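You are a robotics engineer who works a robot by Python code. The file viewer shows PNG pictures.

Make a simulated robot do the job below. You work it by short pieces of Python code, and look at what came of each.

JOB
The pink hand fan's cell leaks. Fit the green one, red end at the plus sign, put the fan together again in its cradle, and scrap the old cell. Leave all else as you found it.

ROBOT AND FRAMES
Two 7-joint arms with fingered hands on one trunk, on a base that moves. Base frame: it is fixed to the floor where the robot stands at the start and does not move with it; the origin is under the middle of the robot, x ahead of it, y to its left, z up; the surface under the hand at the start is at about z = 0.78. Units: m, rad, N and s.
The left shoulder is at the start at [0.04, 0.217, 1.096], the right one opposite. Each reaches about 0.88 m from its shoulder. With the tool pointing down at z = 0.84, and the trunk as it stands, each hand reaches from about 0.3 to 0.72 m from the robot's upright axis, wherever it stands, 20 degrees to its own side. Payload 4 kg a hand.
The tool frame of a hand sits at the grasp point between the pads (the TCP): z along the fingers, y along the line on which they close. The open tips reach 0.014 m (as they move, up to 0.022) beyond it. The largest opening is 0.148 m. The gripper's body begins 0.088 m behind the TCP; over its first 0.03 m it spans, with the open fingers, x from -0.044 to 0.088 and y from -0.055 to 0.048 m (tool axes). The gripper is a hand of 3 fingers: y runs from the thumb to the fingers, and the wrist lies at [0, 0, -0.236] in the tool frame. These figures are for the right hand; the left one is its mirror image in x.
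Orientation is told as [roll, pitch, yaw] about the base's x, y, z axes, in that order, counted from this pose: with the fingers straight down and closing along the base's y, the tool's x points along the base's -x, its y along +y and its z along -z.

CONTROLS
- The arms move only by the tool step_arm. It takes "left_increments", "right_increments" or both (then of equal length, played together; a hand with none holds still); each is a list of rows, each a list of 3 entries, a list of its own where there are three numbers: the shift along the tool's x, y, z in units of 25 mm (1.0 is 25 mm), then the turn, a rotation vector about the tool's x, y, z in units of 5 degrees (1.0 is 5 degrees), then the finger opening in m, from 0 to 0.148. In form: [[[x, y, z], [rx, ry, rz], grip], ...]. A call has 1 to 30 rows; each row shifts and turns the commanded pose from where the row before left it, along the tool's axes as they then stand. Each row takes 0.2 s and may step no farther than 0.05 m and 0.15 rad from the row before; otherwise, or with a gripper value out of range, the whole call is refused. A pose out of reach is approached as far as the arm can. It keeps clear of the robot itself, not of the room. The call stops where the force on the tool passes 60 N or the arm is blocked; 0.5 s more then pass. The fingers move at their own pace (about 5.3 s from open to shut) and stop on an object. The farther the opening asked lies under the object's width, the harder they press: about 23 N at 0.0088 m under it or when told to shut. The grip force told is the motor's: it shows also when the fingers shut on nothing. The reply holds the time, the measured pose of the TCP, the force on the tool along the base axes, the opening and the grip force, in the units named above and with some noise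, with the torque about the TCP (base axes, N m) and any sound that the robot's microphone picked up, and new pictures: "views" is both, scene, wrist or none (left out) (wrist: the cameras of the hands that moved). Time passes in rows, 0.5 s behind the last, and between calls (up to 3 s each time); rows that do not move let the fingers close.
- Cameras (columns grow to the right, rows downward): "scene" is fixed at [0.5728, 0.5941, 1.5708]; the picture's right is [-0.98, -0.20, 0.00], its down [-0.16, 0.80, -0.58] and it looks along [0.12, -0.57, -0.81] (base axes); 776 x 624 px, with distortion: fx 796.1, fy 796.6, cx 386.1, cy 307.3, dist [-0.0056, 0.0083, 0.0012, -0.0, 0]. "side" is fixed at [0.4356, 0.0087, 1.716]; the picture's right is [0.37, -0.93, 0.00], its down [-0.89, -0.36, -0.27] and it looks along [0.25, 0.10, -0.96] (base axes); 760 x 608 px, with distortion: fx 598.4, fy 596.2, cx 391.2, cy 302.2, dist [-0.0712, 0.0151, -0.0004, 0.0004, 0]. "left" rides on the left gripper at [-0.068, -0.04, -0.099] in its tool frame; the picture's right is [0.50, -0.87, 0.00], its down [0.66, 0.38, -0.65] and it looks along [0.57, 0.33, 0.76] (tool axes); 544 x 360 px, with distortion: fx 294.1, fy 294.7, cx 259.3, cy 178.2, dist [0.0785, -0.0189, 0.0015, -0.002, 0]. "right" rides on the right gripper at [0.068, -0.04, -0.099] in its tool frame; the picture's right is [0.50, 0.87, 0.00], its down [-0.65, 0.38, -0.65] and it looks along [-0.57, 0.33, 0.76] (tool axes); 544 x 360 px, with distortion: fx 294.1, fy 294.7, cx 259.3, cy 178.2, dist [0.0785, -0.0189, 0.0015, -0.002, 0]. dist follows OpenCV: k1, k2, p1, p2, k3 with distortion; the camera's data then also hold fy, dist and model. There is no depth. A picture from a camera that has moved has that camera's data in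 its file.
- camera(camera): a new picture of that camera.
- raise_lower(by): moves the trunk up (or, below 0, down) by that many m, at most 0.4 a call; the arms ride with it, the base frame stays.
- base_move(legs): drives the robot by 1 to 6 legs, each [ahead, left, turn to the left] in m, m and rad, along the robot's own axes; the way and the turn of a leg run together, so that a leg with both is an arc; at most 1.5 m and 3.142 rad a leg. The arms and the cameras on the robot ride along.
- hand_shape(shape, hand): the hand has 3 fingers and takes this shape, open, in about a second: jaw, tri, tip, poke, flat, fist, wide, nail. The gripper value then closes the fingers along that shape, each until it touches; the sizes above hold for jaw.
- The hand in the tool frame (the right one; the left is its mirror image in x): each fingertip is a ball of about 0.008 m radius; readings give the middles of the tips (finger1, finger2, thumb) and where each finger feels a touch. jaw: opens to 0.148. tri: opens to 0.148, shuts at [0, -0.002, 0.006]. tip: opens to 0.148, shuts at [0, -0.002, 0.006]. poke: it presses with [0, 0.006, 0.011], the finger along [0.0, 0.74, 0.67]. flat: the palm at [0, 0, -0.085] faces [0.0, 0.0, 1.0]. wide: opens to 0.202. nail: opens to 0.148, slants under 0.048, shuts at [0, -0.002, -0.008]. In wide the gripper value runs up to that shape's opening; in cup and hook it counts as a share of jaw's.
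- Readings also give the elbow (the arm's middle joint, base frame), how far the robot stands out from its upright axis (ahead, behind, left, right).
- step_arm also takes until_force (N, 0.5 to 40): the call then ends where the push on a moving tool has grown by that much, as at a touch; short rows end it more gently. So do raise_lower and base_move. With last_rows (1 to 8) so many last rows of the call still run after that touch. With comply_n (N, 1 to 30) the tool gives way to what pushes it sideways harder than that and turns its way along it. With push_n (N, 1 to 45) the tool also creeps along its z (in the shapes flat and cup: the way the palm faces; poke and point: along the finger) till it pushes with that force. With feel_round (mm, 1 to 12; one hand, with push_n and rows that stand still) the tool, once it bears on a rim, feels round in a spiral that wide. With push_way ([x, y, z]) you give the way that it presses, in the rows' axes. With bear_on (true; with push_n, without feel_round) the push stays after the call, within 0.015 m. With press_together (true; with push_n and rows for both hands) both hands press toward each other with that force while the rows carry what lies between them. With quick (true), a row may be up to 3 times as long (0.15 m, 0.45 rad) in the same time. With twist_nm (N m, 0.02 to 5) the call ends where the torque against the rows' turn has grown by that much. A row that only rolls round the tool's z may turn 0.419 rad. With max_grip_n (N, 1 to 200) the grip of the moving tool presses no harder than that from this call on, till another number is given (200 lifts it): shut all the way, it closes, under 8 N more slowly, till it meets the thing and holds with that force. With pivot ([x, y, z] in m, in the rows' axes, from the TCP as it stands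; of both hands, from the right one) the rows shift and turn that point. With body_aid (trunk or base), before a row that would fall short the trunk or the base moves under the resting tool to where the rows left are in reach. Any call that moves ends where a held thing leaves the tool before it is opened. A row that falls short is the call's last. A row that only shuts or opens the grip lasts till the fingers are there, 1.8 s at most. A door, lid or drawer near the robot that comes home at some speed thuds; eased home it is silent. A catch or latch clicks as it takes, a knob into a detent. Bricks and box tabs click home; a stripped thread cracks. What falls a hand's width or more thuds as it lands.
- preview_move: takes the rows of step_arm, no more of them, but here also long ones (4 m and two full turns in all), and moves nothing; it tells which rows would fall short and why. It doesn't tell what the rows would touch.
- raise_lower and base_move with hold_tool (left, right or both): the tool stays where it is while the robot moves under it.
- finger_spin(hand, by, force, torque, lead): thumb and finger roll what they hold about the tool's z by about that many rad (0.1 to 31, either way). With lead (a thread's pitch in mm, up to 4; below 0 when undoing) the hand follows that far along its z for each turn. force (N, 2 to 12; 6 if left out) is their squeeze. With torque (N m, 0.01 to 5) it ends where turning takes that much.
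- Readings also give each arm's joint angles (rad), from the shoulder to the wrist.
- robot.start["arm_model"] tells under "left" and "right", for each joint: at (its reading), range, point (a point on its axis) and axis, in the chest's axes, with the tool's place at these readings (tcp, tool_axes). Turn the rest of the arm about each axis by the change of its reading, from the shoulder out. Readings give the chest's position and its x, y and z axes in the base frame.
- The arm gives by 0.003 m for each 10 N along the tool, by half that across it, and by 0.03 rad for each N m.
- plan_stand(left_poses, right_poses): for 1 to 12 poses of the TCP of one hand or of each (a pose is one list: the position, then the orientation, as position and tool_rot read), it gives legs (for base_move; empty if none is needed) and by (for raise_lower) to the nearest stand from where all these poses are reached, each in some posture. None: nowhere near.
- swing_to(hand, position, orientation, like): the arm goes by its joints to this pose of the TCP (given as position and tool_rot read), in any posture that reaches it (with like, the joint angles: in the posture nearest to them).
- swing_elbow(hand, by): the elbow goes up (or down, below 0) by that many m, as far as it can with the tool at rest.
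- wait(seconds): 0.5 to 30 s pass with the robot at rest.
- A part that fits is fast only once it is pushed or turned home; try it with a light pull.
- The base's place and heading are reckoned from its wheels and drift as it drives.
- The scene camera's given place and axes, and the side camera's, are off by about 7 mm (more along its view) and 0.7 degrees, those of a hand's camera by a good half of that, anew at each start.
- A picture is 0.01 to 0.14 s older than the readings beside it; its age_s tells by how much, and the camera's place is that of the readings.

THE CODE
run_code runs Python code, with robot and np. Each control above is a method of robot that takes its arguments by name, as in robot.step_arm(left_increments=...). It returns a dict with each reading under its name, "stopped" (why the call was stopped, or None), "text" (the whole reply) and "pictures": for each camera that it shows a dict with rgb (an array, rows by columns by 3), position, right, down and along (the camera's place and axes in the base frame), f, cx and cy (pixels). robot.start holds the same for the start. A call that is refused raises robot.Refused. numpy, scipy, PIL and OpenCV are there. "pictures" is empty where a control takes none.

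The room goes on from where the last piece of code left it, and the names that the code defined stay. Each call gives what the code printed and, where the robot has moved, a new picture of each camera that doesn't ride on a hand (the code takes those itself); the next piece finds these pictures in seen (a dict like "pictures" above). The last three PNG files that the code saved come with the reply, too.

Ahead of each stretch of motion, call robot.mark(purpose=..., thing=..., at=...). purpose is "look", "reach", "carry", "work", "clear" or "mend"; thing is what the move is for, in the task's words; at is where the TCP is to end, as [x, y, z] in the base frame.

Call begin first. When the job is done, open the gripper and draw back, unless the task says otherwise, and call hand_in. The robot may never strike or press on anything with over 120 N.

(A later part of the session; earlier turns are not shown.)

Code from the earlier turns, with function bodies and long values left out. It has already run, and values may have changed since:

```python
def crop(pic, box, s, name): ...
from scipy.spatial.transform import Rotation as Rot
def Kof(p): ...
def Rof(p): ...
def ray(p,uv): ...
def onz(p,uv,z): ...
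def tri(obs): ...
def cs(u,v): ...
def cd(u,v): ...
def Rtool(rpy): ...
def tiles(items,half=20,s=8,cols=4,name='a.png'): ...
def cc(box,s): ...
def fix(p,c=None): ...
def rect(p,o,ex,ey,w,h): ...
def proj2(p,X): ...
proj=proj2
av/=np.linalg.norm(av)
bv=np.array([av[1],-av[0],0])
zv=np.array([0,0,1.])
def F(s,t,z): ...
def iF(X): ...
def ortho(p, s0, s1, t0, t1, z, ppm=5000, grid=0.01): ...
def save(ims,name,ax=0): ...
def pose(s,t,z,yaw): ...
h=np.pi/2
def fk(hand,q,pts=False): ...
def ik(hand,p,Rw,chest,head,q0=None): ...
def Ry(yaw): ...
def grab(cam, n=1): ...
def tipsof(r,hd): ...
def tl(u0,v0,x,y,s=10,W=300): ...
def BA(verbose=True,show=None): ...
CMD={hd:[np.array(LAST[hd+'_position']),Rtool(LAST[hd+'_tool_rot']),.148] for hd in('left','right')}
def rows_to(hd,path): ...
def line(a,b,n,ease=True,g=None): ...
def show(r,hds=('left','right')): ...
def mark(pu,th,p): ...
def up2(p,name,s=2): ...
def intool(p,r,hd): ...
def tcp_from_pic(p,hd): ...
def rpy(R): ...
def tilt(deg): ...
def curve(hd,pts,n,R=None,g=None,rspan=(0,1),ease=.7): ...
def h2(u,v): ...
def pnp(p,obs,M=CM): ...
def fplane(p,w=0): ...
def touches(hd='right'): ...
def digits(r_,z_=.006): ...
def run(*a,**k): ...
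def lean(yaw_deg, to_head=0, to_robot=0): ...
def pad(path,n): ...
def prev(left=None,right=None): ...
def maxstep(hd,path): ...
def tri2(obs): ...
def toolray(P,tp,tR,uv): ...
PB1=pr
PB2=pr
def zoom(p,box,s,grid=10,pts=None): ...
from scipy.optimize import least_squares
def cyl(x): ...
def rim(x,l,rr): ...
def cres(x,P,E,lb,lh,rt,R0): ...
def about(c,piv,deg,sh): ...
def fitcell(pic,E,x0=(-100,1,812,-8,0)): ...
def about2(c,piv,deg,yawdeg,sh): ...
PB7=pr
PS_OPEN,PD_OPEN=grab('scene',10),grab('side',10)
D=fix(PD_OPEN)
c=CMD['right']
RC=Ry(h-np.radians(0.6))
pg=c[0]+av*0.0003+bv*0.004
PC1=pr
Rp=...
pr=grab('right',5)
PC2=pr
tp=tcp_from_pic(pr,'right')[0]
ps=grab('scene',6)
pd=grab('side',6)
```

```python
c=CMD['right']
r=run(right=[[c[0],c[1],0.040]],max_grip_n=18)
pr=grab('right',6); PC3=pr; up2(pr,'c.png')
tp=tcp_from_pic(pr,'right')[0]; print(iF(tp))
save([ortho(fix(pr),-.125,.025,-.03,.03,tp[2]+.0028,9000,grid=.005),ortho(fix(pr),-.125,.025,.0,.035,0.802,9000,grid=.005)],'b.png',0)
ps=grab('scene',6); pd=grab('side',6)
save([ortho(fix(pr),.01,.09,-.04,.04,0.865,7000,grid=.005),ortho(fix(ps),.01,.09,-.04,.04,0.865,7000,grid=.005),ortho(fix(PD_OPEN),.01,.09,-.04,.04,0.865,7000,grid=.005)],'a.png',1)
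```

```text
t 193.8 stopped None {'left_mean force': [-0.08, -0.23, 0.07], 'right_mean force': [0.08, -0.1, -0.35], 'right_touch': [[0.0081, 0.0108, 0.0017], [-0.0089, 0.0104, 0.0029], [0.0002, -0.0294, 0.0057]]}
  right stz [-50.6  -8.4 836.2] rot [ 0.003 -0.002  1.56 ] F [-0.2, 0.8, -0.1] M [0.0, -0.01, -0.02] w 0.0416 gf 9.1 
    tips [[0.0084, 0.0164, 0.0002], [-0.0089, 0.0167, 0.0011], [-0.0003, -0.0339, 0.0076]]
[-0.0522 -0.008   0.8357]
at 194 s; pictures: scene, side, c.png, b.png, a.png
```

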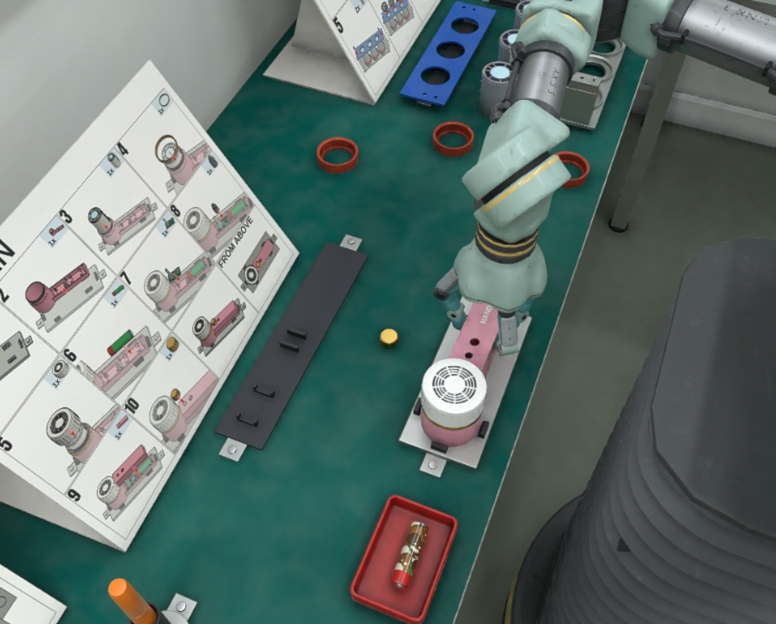

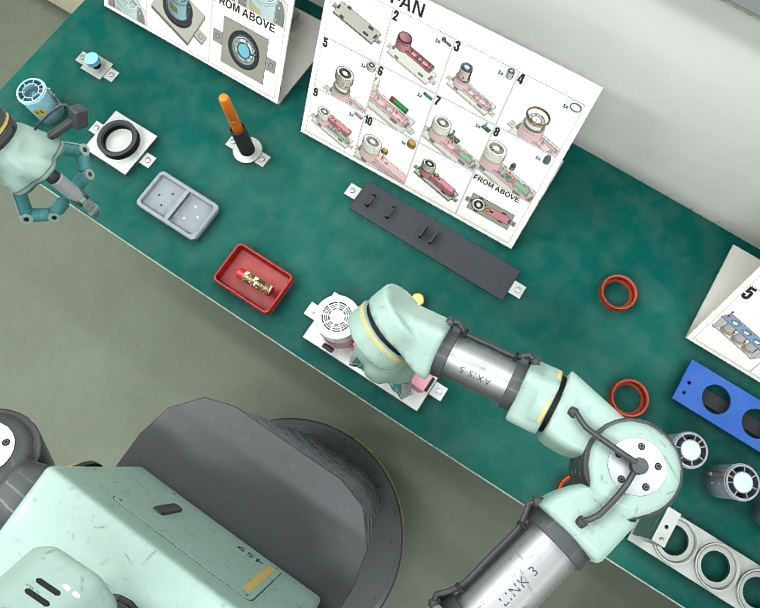

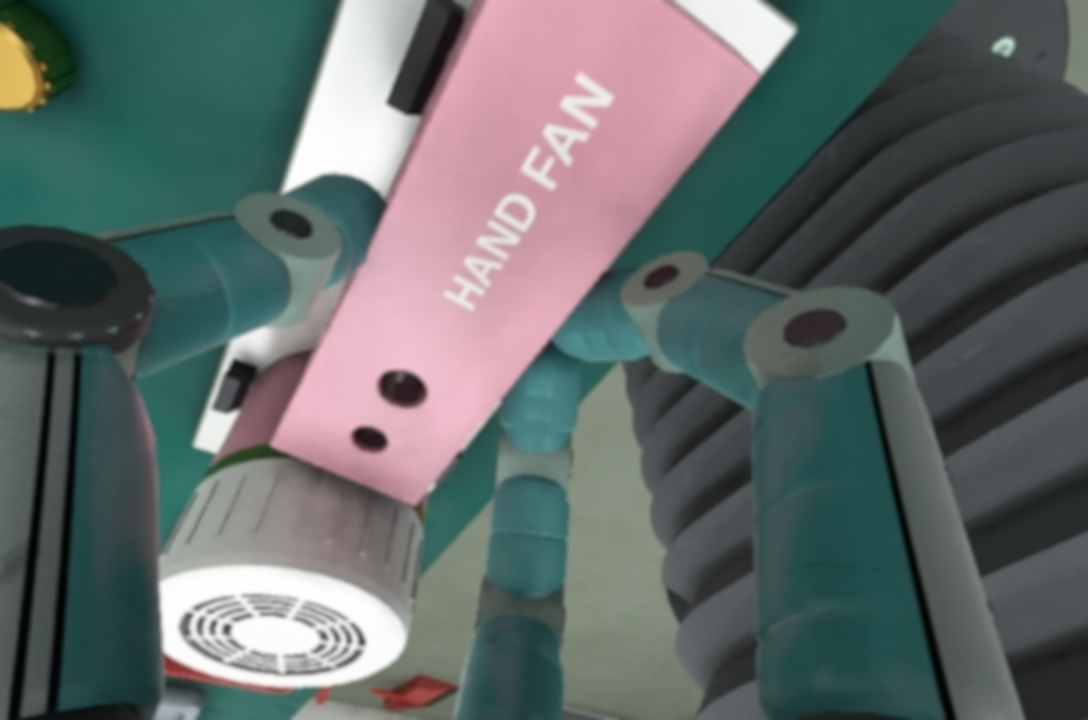

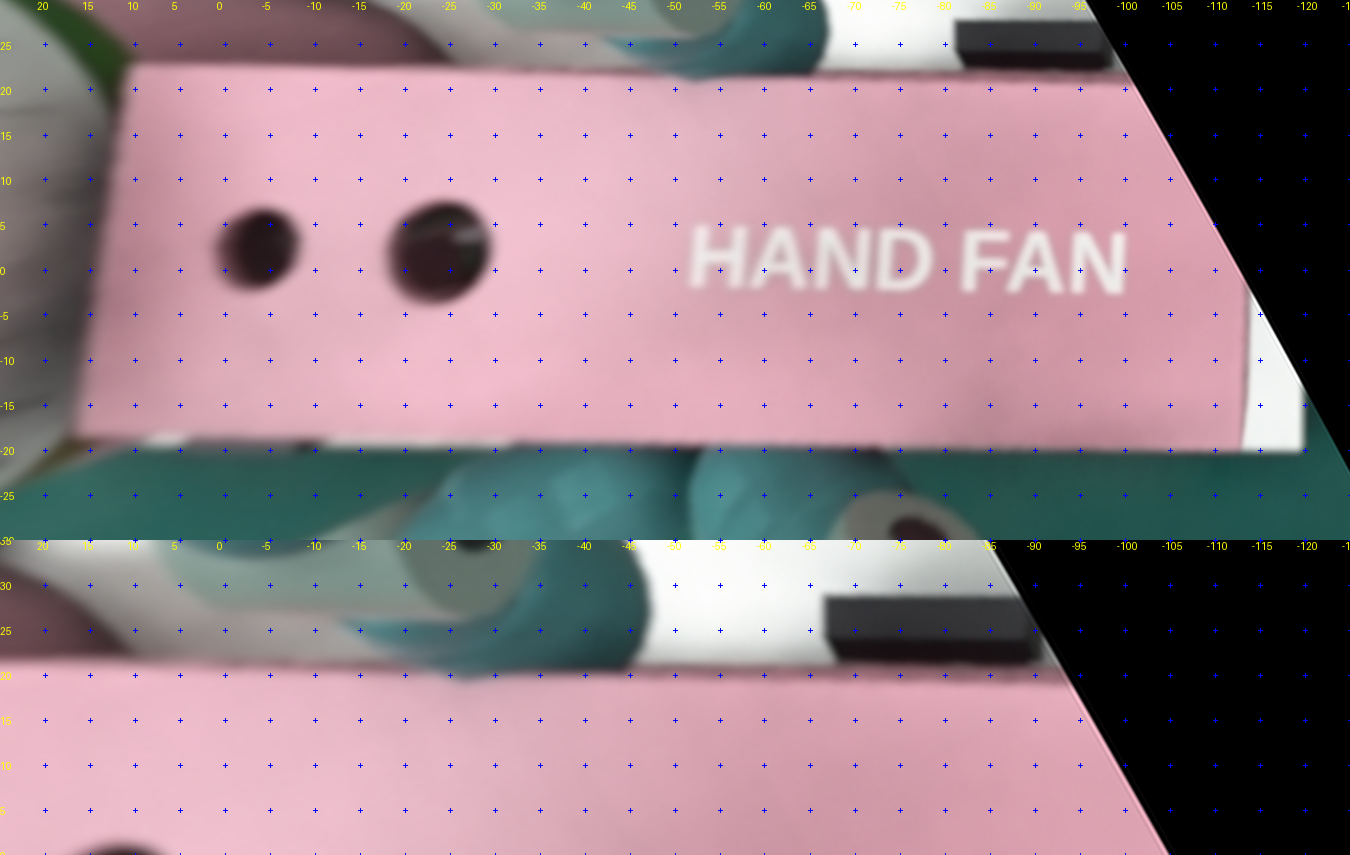

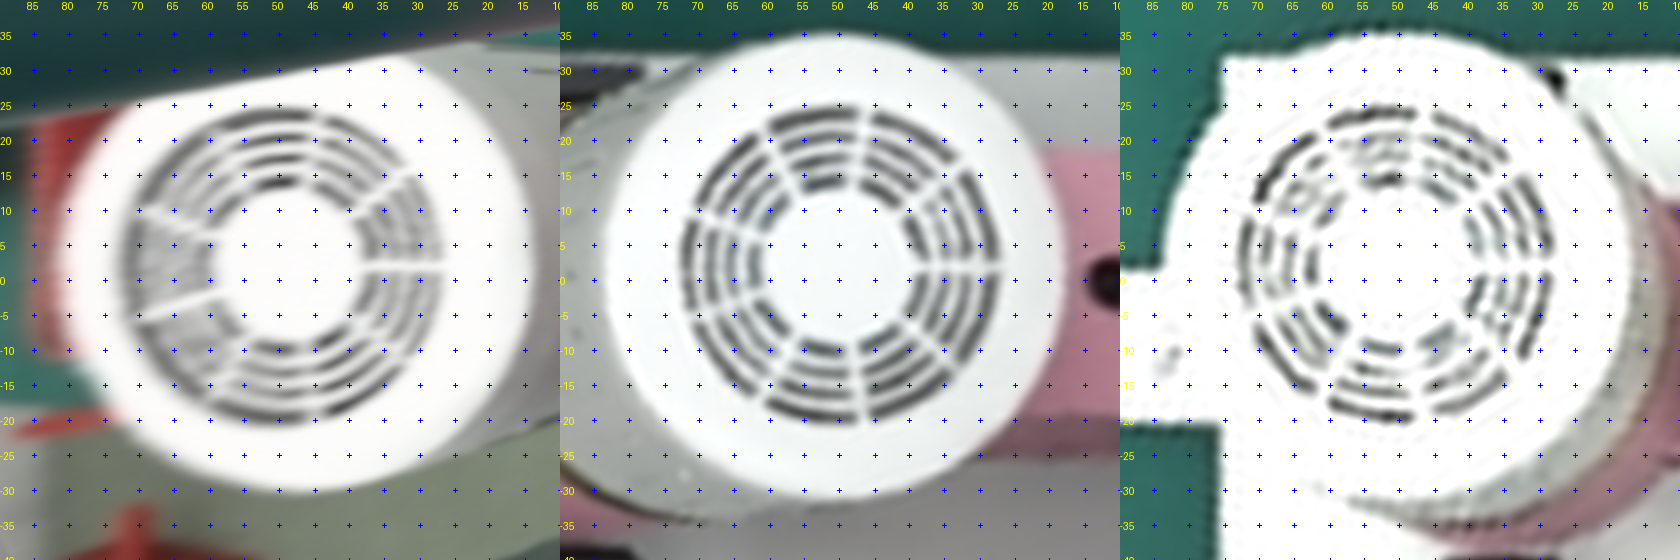

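```python
CM2=dict(hf=(16.6,20.05),hn=(16.6,-20.05),hole1=(0,0),hole2=(-19.85,0),tn=(-108.3,-20.0),H=(-46.9,3.05),N=(-94.5,-3.25))
B3=np.stack([av,bv,zv],1)
def covT(x):
    Rm=Rot.from_rotvec(av*np.radians(x[3])+bv*np.radians(x[4])-zv*np.radians(x[5])).as_matrix(); O_=F(*(np.array(x[:3])/1000))
    return lambda U: O_+(np.atleast_2d(U)/1000)@B3.T@Rm.T
def fitcover(pic,zpl,obs):
    Pp=fix(pic); ks=list(obs); uv=proj(Pp,np.array([F(obs[k][0]/1000,obs[k][1]/1000,zpl) for k in ks])); U=np.array([[*CM2[k],0] for k in ks])
    o=least_squares(lambda x:(proj(Pp,covT(x)(U))-uv).ravel(),[*obs['hole2'],zpl*1000,0,0,0]+np.array([19.8,0,0,0,0,0]))
    T=covT(o.x); print('hole1 s,t,z, roll,pitch,yaw',o.x.round(2),'rms',np.std(o.fun).round(2))
    for n,u in dict(hf=(16.6,20,-20),hn=(16.6,-20,-20),tf=(-108.3,20,-20),tn=(-108.3,-20,-20)).items(): print('  bottom',n,(iF(T(np.array(u,float))[0])*1000).round(1))
    return o.x
zpl=tcp_from_pic(PC3,'right')[0][2]+.0028
xc=fitcover(PC3,zpl,dict(hf=(10.4,22.9),hn=(16.6,-18.4),hole1=(-3.7,2.3),hole2=(-23.8,1.9),tn=(-112.9,-20.1),H=(-52.0,4.8),N=(-99.8,-2.6)))
fitcover(PC2,tcp_from_pic(PC2,'right')[0][2]+.0028,dict(hf=(12.1,19.4),hn=(12.4,-21),hole1=(-5.3,-0.7),hole2=(-25.4,-0.5),tn=(-113.9,-18.8),H=(-53.4,2.7),N=(-100.8,-3.1)))
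fitcover(PC1,.8,dict(hf=(-73.2,133.4),hn=(-70.3,93),hole1=(-88.7,113.2),hole2=(-108.2,113),tn=(-196.4,91.8),H=(-135.7,115.9),N=(-183,108.8)))
def covpts(x):
    T=covT(x); a=np.linspace(0,2*np.pi,13)[:-1]
    U=[np.c_[4.25*np.cos(a),4.25*np.sin(a),0*a],np.c_[-19.85+5.25*np.cos(a),5.25*np.sin(a),0*a]]
    u=np.linspace(-108.3,16.6,30); v=np.linspace(-20,20,10)
    for vv,z in ((20,0),(-20,0),(-20,-20)): U.append(np.c_[u,u*0+vv,u*0+z])
    for uu in (-108.3,16.6): U.append(np.c_[v*0+uu,v,v*0])
    return T(np.vstack(U))
save([zoom(ps,(440,290,520,380),9,pts=proj(fix(ps),covpts(xc))),zoom(pd,(380,330,460,420),9,pts=proj(fix(pd),covpts(xc)))],'a.png',1)
save([ortho(fix(PC2),-.125,.025,.01,.035,0.802,9000,grid=.005),ortho(fix(PB7),-.125,.025,-.025,.035,0.802,9000,grid=.005)],'b.png',0)
```

```text
hole1 s,t,z, roll,pitch,yaw [ -5.2    2.66 839.76   5.5    1.12   1.18] rms 0.28
  bottom hf [ 11.4  21.  818.2]
  bottom hn [ 12.2 -18.8 822.1]
  bottom tf [-113.4   18.3  815.9]
  bottom tn [-112.7  -21.5  819.8]
hole1 s,t,z, roll,pitch,yaw [ -5.55  -0.59 838.72  -0.04   2.37   0.12] rms 0.31
  bottom hf [ 11.8  19.5 819.4]
  bottom hn [ 11.9 -20.5 819.4]
  bottom tf [-113.    19.2  814.3]
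  bottom tn [-112.9  -20.8  814.2]
hole1 s,t,z, roll,pitch,yaw [-88.39 113.21 799.91   2.5    0.37   0.74] rms 0.2
  bottom hf [-71.9 132.5 779.2]
  bottom hn [-71.4  92.6 780.9]
  bottom tf [-196.8  130.9  778.4]
  bottom tn [-196.3   90.9  780.1]
at 194 s; pictures: a.png, b.png
```

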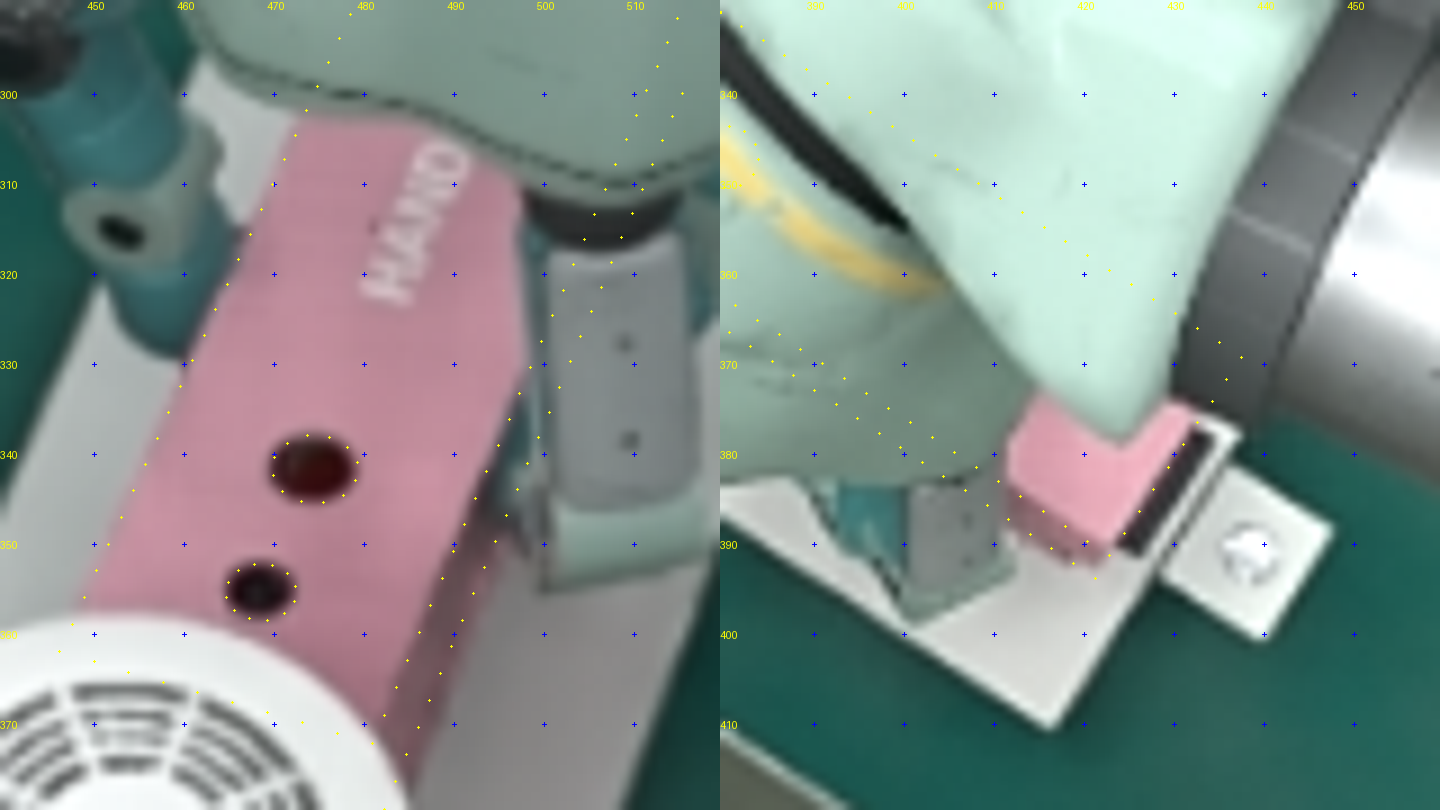

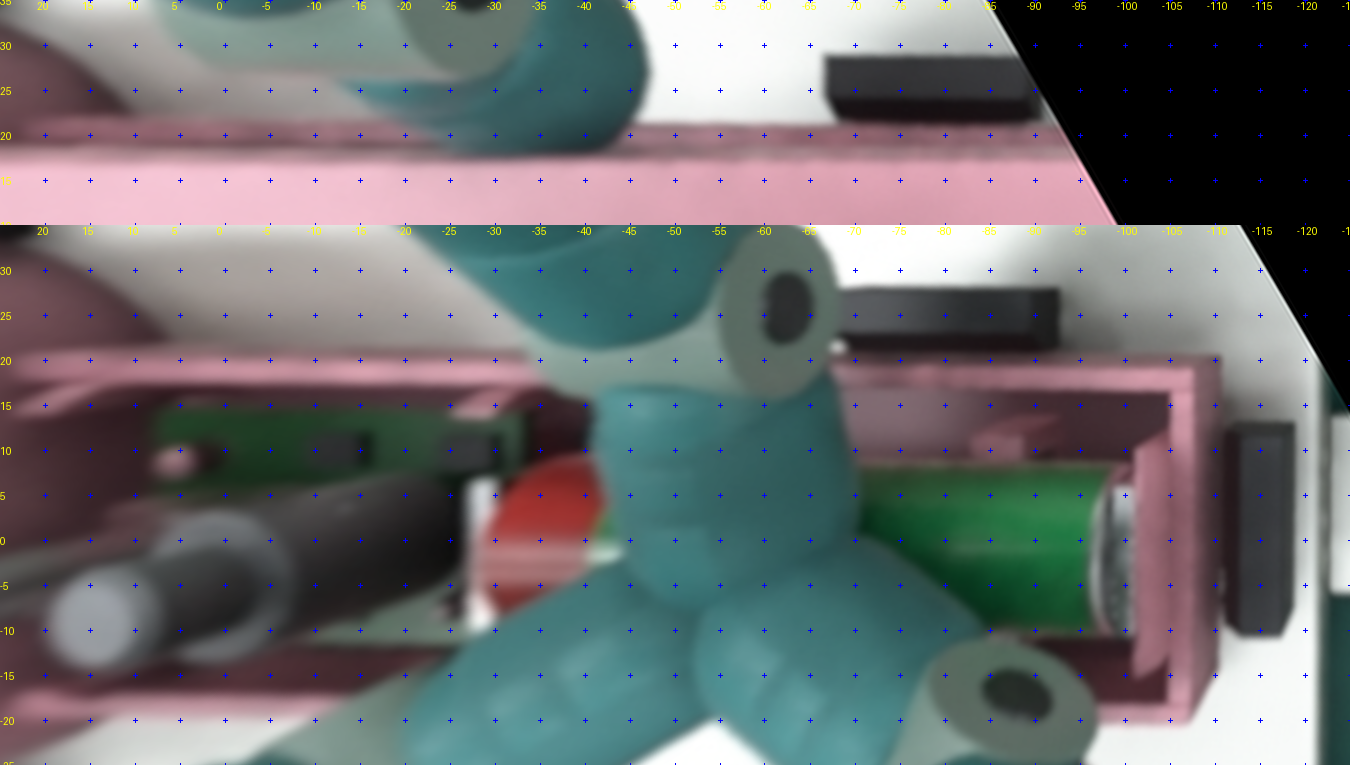

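```python
def covR(x): return Rot.from_rotvec(av*np.radians(x[3])+bv*np.radians(x[4])-zv*np.radians(x[5])).as_matrix()
def tcp_for(xn,xt,pic,c):
    off=c[0]-tcp_from_pic(pic,'right')[0]; Q=covR(xt)@covR(xn).T
    return [F(*(np.array(xt[:3])/1000))+off+Q@(c[0]-off-F(*(np.array(xn[:3])/1000))),Q@c[1],c[2]]
c=[np.array(CMD['right'][0]),np.array(CMD['right'][1]),CMD['right'][2]]
a=tcp_for(xc,[-0.5,1.4,837,0,0.2,0.45],PC3,c)
path=line(c,a,5)+[tcp_for(xc,[-0.5+(0.6 if z<826.5 else 0),1.4,z,0,0.2,0.45],PC3,c) for z in (836,834.5,833,831.5,830,828.5,827,825.5,824,822.5)]
print([(iF(p[0])*1000).round(1).tolist() for p in path])
mark('carry','cover',path[-1][0])
r=run(right=path,until_force=3.0)
pr=grab('right',6); PC4=pr; up2(pr,'c.png')
tp=tcp_from_pic(pr,'right')[0]; print(iF(tp)); zpl=tp[2]+.004
save([ortho(fix(pr),-.125,.025,-.03,.03,zpl,9000,grid=.005)],'b.png',0)
ps=grab('scene',6); pd=grab('side',6)
save([zoom(ps,(440,290,520,380),9),zoom(pd,(380,330,460,420),9)],'a.png',1)
```

```text
[[-50.4, -8.1, 836.1], [-49.4, -8.2, 835.4], [-48.1, -8.3, 834.6], [-47.1, -8.3, 833.9], [-46.5, -8.4, 833.5], [-46.5, -8.4, 832.5], [-46.5, -8.4, 831.0], [-46.5, -8.4, 829.5], [-46.5, -8.4, 828.0], [-46.5, -8.4, 826.5], [-46.5, -8.4, 825.0], [-46.5, -8.4, 823.5], [-45.9, -8.4, 822.0], [-45.9, -8.4, 820.5], [-45.9, -8.4, 819.0]]
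t 197.2 stopped None {'right_touch': [[0.0149, 0.011, 0.003], [-0.0143, 0.0114, 0.0031], [-0.0003, -0.029, 0.0063]]}
  right stz [-45.7  -9.1 819.7] rot [-0.095  0.019  1.573] F [-0.8, -0.9, 2.0] M [-0.01, 0.03, -0.02] w 0.043 gf 8.3 
    tips [[0.0148, 0.0171, 0.0031], [-0.0148, 0.0154, 0.003], [-0.0003, -0.0339, 0.0076]]
[-0.0461 -0.0085  0.8179]
at 197 s; pictures: scene, side, c.png, b.png, a.png
```

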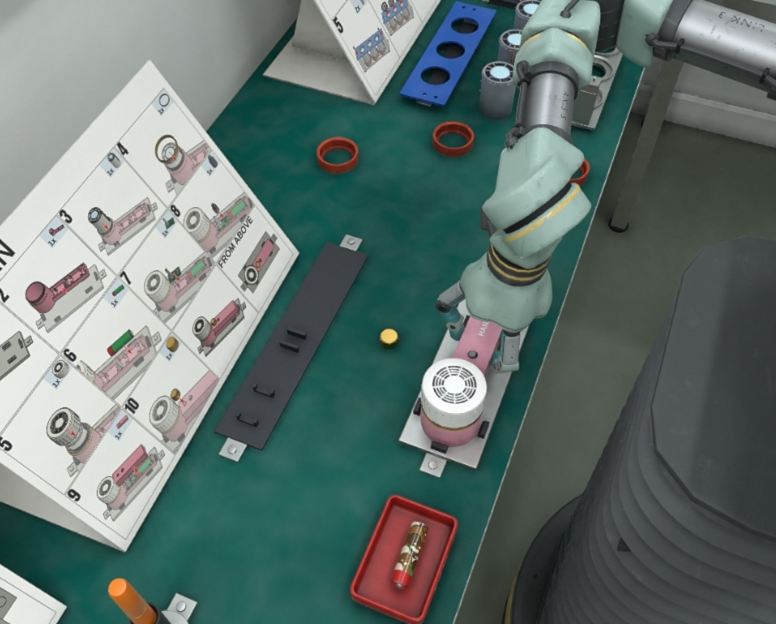

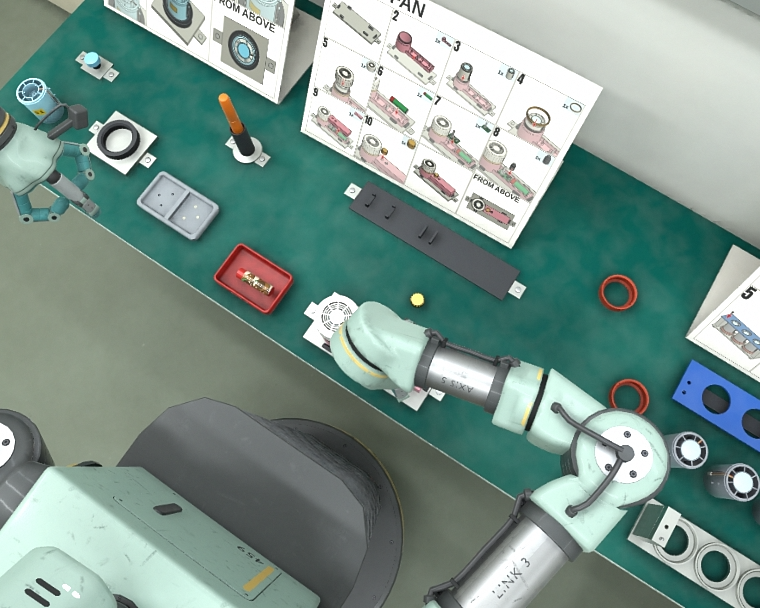

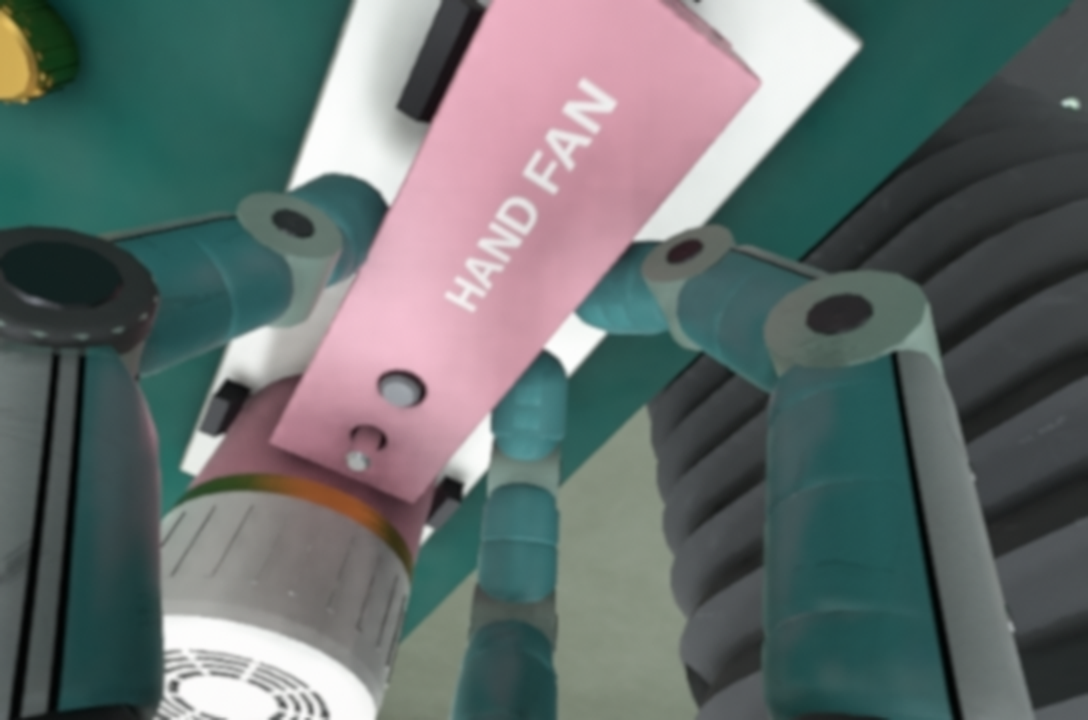

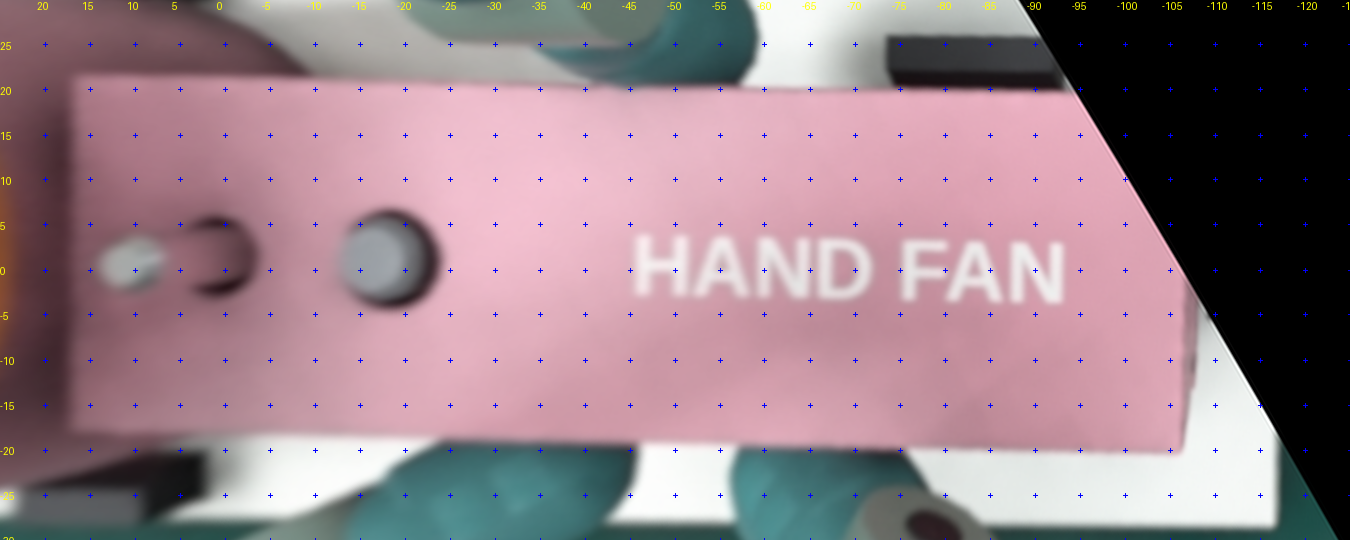

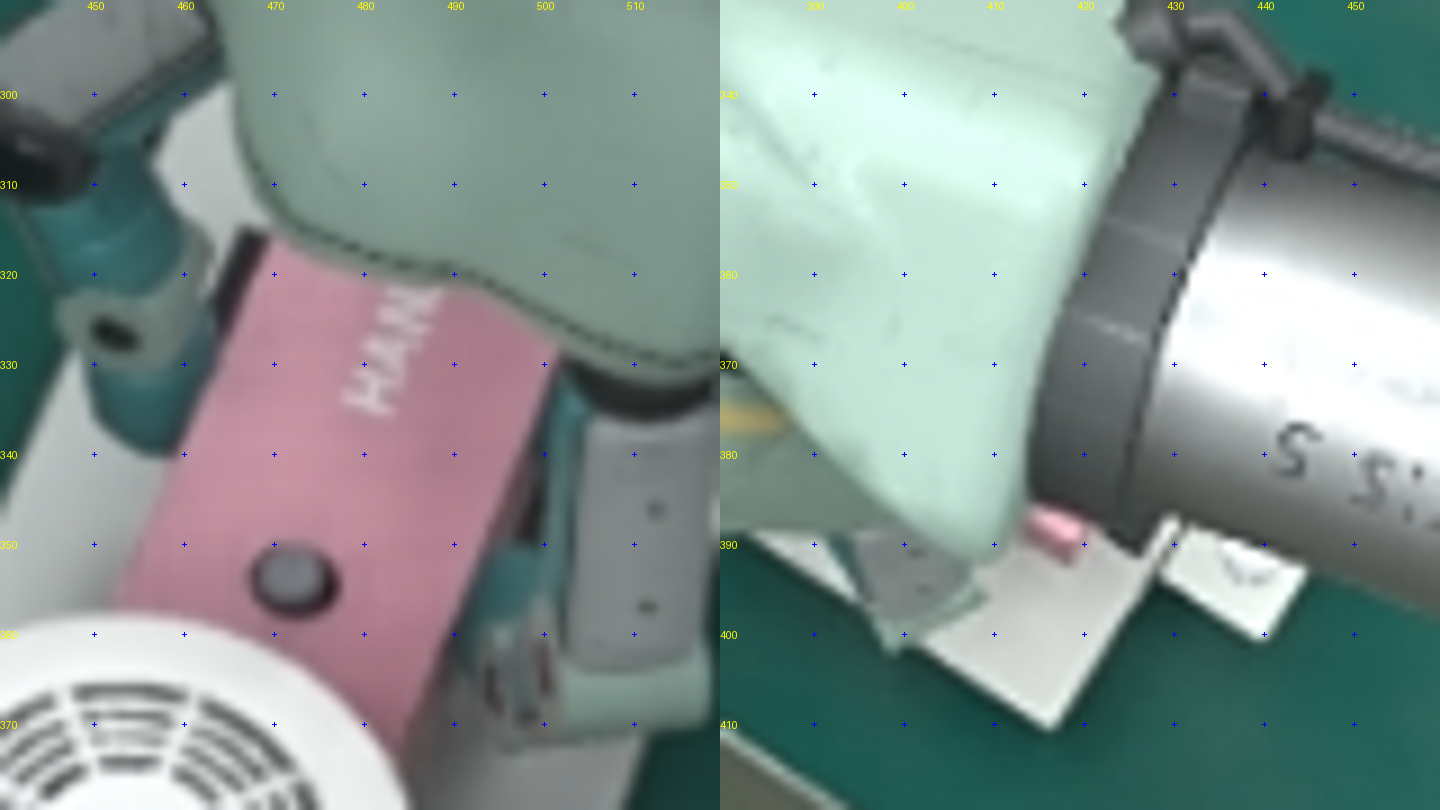

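```python
x4c=fitcover(PC4,zpl,dict(hf=(16.9,21.6),hn=(17.2,-17.9),hole1=(0.6,1.5),hole2=(-18.5,1.2),tn=(-106.2,-20.3),H=(-45.8,3.9),N=(-93.0,-3.6)))
c=CMD['right']
path=[[c[0]-zv*d,c[1],c[2]] for d in np.arange(0.0015,0.0091,0.0015)]
mark('work','cover',c[0]-zv*0.003)
r=run(right=path,until_force=14.0)
pr=grab('right',6); PC5=pr; up2(pr,'c.png')
tp=tcp_from_pic(pr,'right')[0]; print(iF(tp)); zpl=.8215
save([ortho(fix(pr),-.125,.025,-.03,.03,zpl,9000,grid=.005)],'b.png',0)
```

```text
hole1 s,t,z, roll,pitch,yaw [  1.67   1.44 821.09  -0.49  -0.12   1.09] rms 0.32
  bottom hf [ 17.8  21.9 801.2]
  bottom hn [ 18.6 -18.1 800.9]
  bottom tf [-107.    19.5  801.5]
  bottom tn [-106.3  -20.5  801.1]
t 198.6 stopped None {'right_touch': [[0.0159, 0.0106, 0.0054], [-0.0147, 0.0108, 0.0039], [-0.0005, -0.0293, 0.0058]]}
  right stz [-45.8  -8.4 816.3] rot [-0.101  0.017  1.574] F [-1.7, -1.1, 11.6] M [-0.02, 0.02, 0.01] w 0.0437 gf 8.2 
    tips [[0.0148, 0.0171, 0.0031], [-0.0151, 0.0158, 0.0021], [-0.0003, -0.0339, 0.0076]]
  EXTRA {'heard': 'snap'}
[-0.0483 -0.0096  0.8168]
at 199 s; pictures: scene, side, c.png, b.png
```

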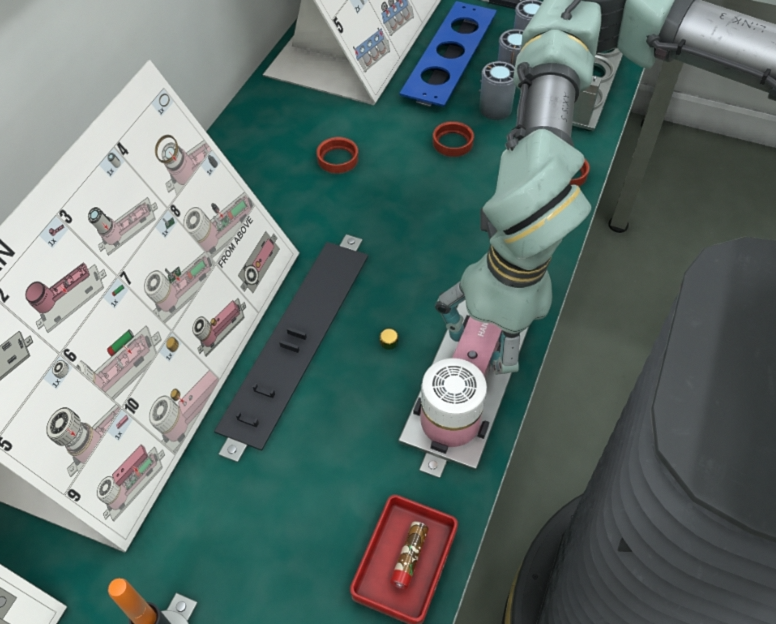

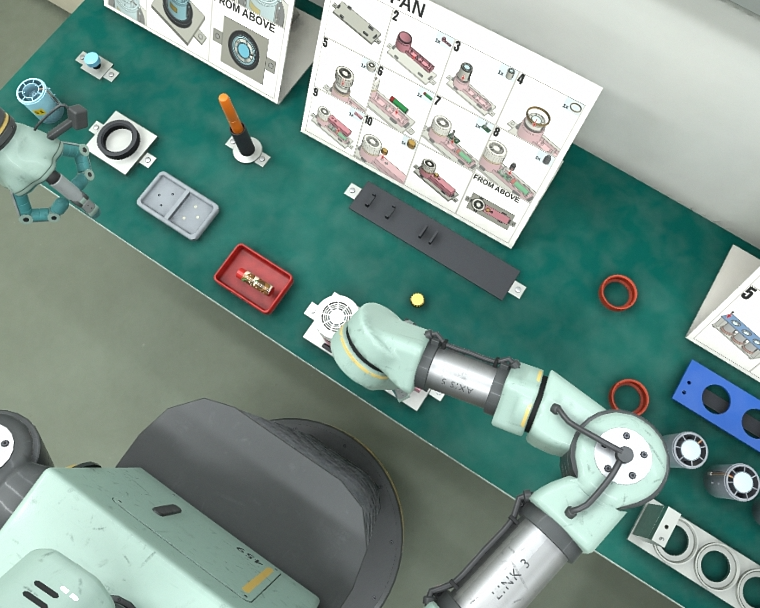

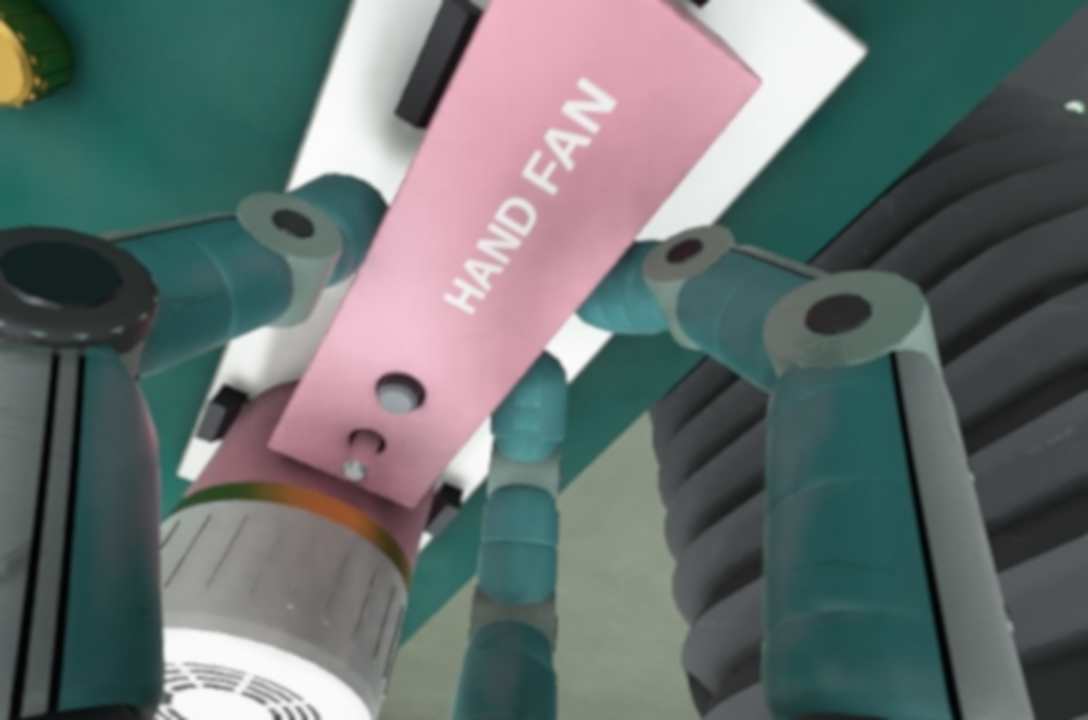

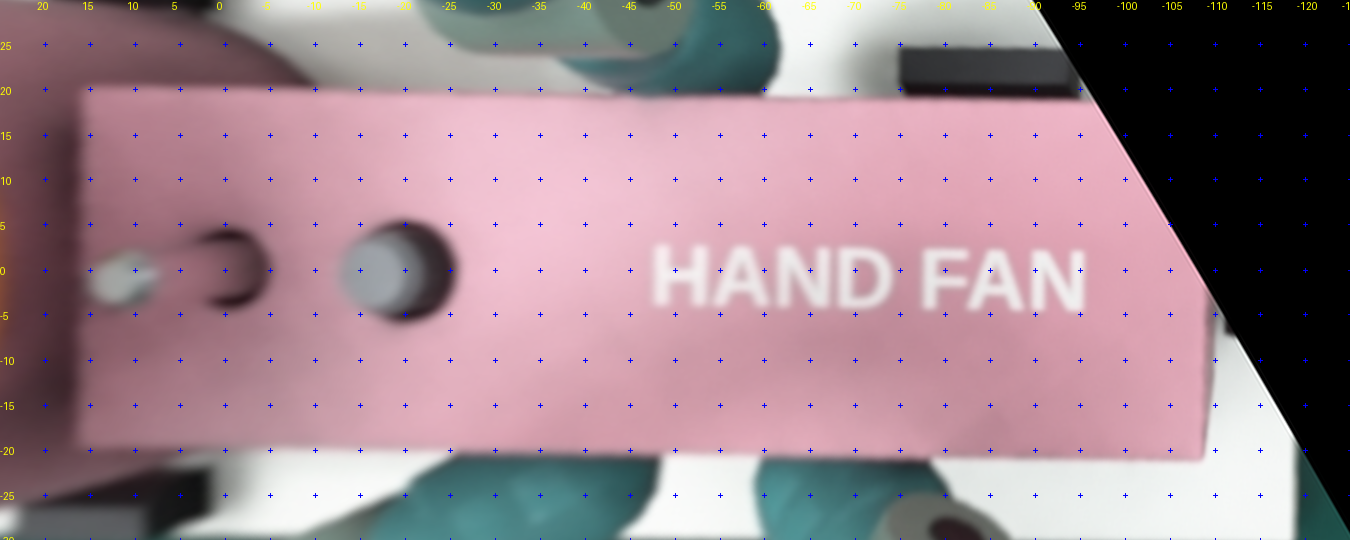

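```python
c=CMD['right']; print(iF(c[0]))
up=[c[0]+zv*0.0098,c[1],c[2]]
mark('work','cover',up[0])
r=run(right=line(c,up,4)+[up,up])
pr=grab('right',6); PC6=pr
tp=tcp_from_pic(pr,'right')[0]; print(iF(tp))
save([zoom(PC5,(80,150,250,300),4),zoom(PC6,(80,150,250,300),4)],'b.png',1)
save([zoom(PC5,(170,0,450,100),4),zoom(PC6,(170,0,450,100),4)],'a.png',0)
```

```text
[-0.0459 -0.0084  0.81  ]
t 200.2 stopped None {'left_mean force': [0.1, -0.17, -0.1], 'right_mean force': [-0.8, 0.01, -1.37], 'right_touch': [[0.015, 0.011, 0.0043], [-0.0144, 0.0104, 0.003], [0.0006, -0.0284, 0.0065]]}
  right stz [-46.   -9.  818.9] rot [-0.095  0.018  1.574] F [-0.9, 0.9, -1.6] M [-0.01, 0.03, -0.02] w 0.0434 gf 9.4 
    tips [[0.0148, 0.0171, 0.0031], [-0.0154, 0.0161, 0.0035], [-0.0003, -0.0339, 0.0076]]
[-0.0464 -0.0093  0.82  ]
at 200 s; pictures: scene, side, b.png, a.png
```

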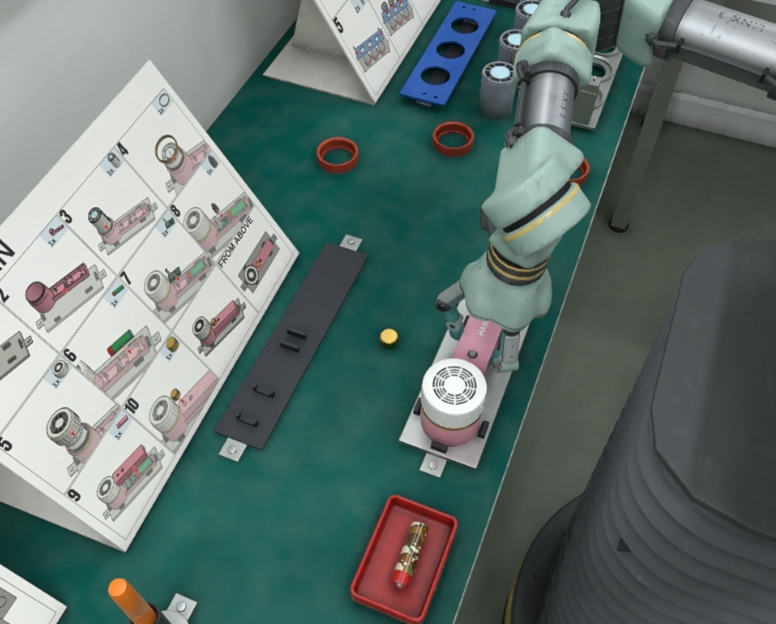

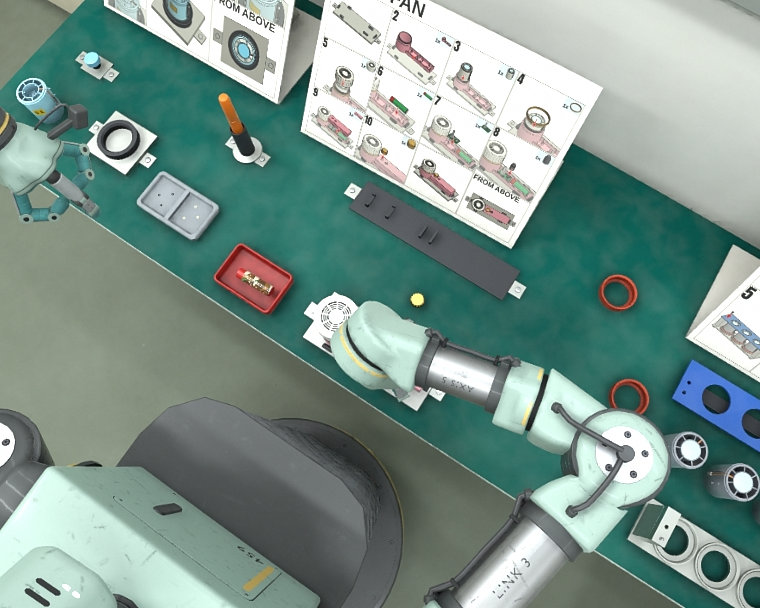

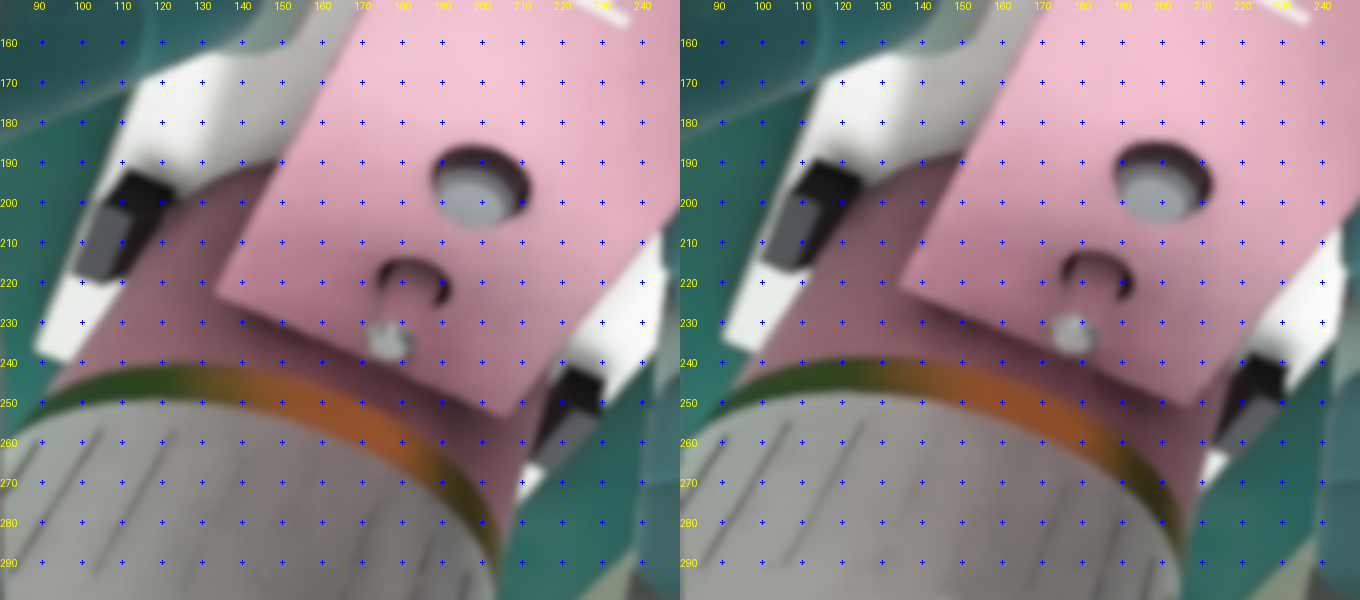

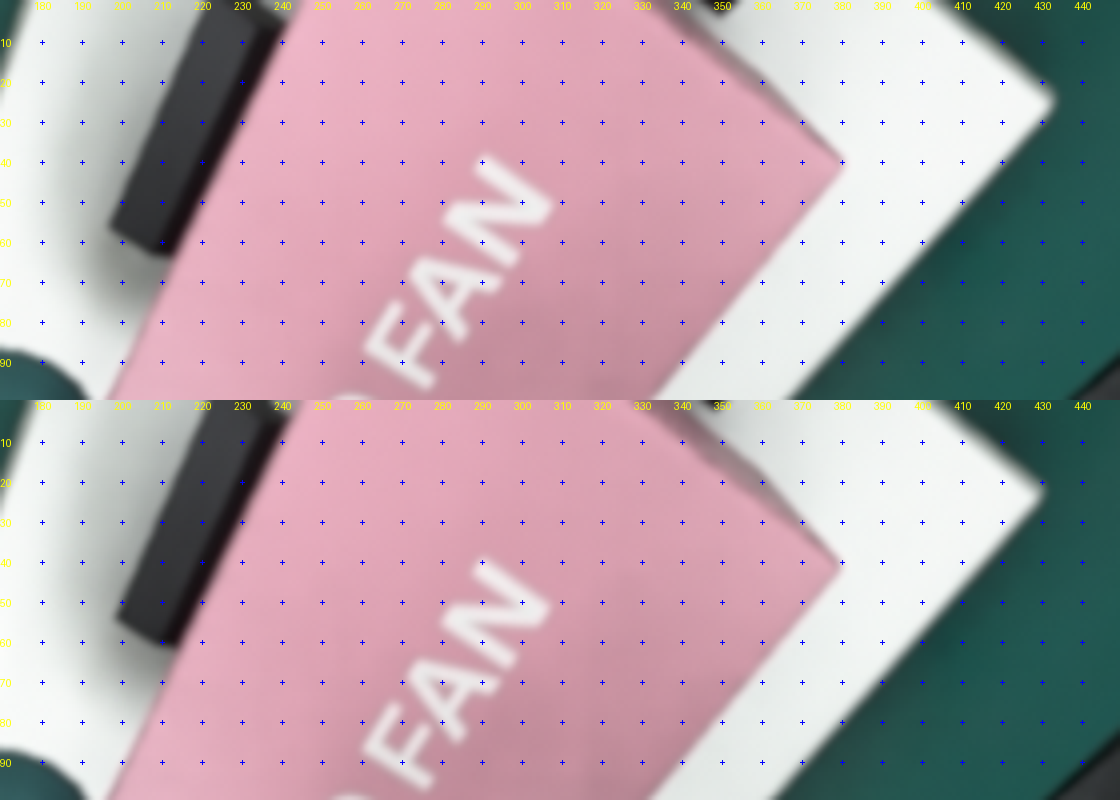

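```python
ps=grab('scene',8); pd=grab('side',8)
def blob(p,z,s0=-.05,s1=0,t0=.085,t1=.13,ppm=10000):
    im=rect(p,F(s1,t1,z),-av*(s1-s0),-bv*(t1-t0),int((s1-s0)*ppm),int((t1-t0)*ppm)).astype(float)
    m=im[...,0]>(im[...,0].max()+np.median(im[...,0]))/2; y,x=np.nonzero(m)
    return np.round([(s1-x.mean()/ppm)*1000,(t1-y.mean()/ppm)*1000,2*np.sqrt(m.sum()/np.pi)/ppm*1000],1)
for z in (.792,.7945,.797): print(z,blob(fix(ps),z),blob(fix(pd),z))
c=CMD['right']; dn=[c[0]-zv*0.003,c[1],c[2]]
mark('clear','cover',dn[0])
r=run(right=line(c,dn,2)+[dn,[dn[0],dn[1],0.068]])
Rp=curve('right',[(-0.047,-0.008,0.848),(-0.042,0.050,0.862),(-0.029,0.099,0.846),(-0.026,0.106,0.822)],20,R=Ry(0),rspan=(.2,.92),g=lambda u:0.068 if u<.42 else 0.034,ease=.75)
print(maxstep('right',Rp),[ (iF(p[0])*1000).round(0).tolist() for p in Rp]); print(prev(None,Rp))
```

```text
0.792 [-27.2 106.6  20.3] [-26.  106.6  20.8]
0.7945 [-25.6 106.   20.3] [-26.3 105.9  20.7]
0.797 [-24.  105.3  20.2] [-26.6 105.3  20.7]
t 201.9 stopped None {'left_mean force': [-0.13, 0.22, 0.03], 'right_mean force': [-0.89, 0.1, 0.01]}
  right stz [-47.3  -7.2 817.3] rot [-0.096  0.016  1.572] F [0.4, 0.4, 0.1] M [-0.06, -0.02, 0.01] w 0.0688 gf 0.0 
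    tips [[0.0363, 0.0218, 0.0064], [-0.0359, 0.0221, 0.006], [-0.0008, -0.0424, 0.0056]]
(np.float64(16.4), np.float64(0.131)) [[-46.0, -8.0, 820.0], [-46.0, -8.0, 825.0], [-47.0, -8.0, 832.0], [-47.0, -8.0, 839.0], [-47.0, -8.0, 845.0], [-47.0, -7.0, 850.0], [-46.0, 0.0, 854.0], [-46.0, 13.0, 858.0], [-44.0, 29.0, 860.0], [-43.0, 45.0, 862.0], [-41.0, 58.0, 862.0], [-38.0, 71.0, 859.0], [-34.0, 84.0, 855.0], [-31.0, 93.0, 851.0], [-29.0, 99.0, 846.0], [-28.0, 102.0, 841.0], [-27.0, 104.0, 835.0], [-26.0, 105.0, 829.0], [-26.0, 106.0, 825.0], [-26.0, 106.0, 822.0]]
every row is in reach
right fingertips at the last pose, as now bent (base frame): [[0.657, 0.096, 0.815], [0.728, 0.082, 0.815], [0.68, 0.025, 0.815]]
at 202 s; pictures: scene, side
```

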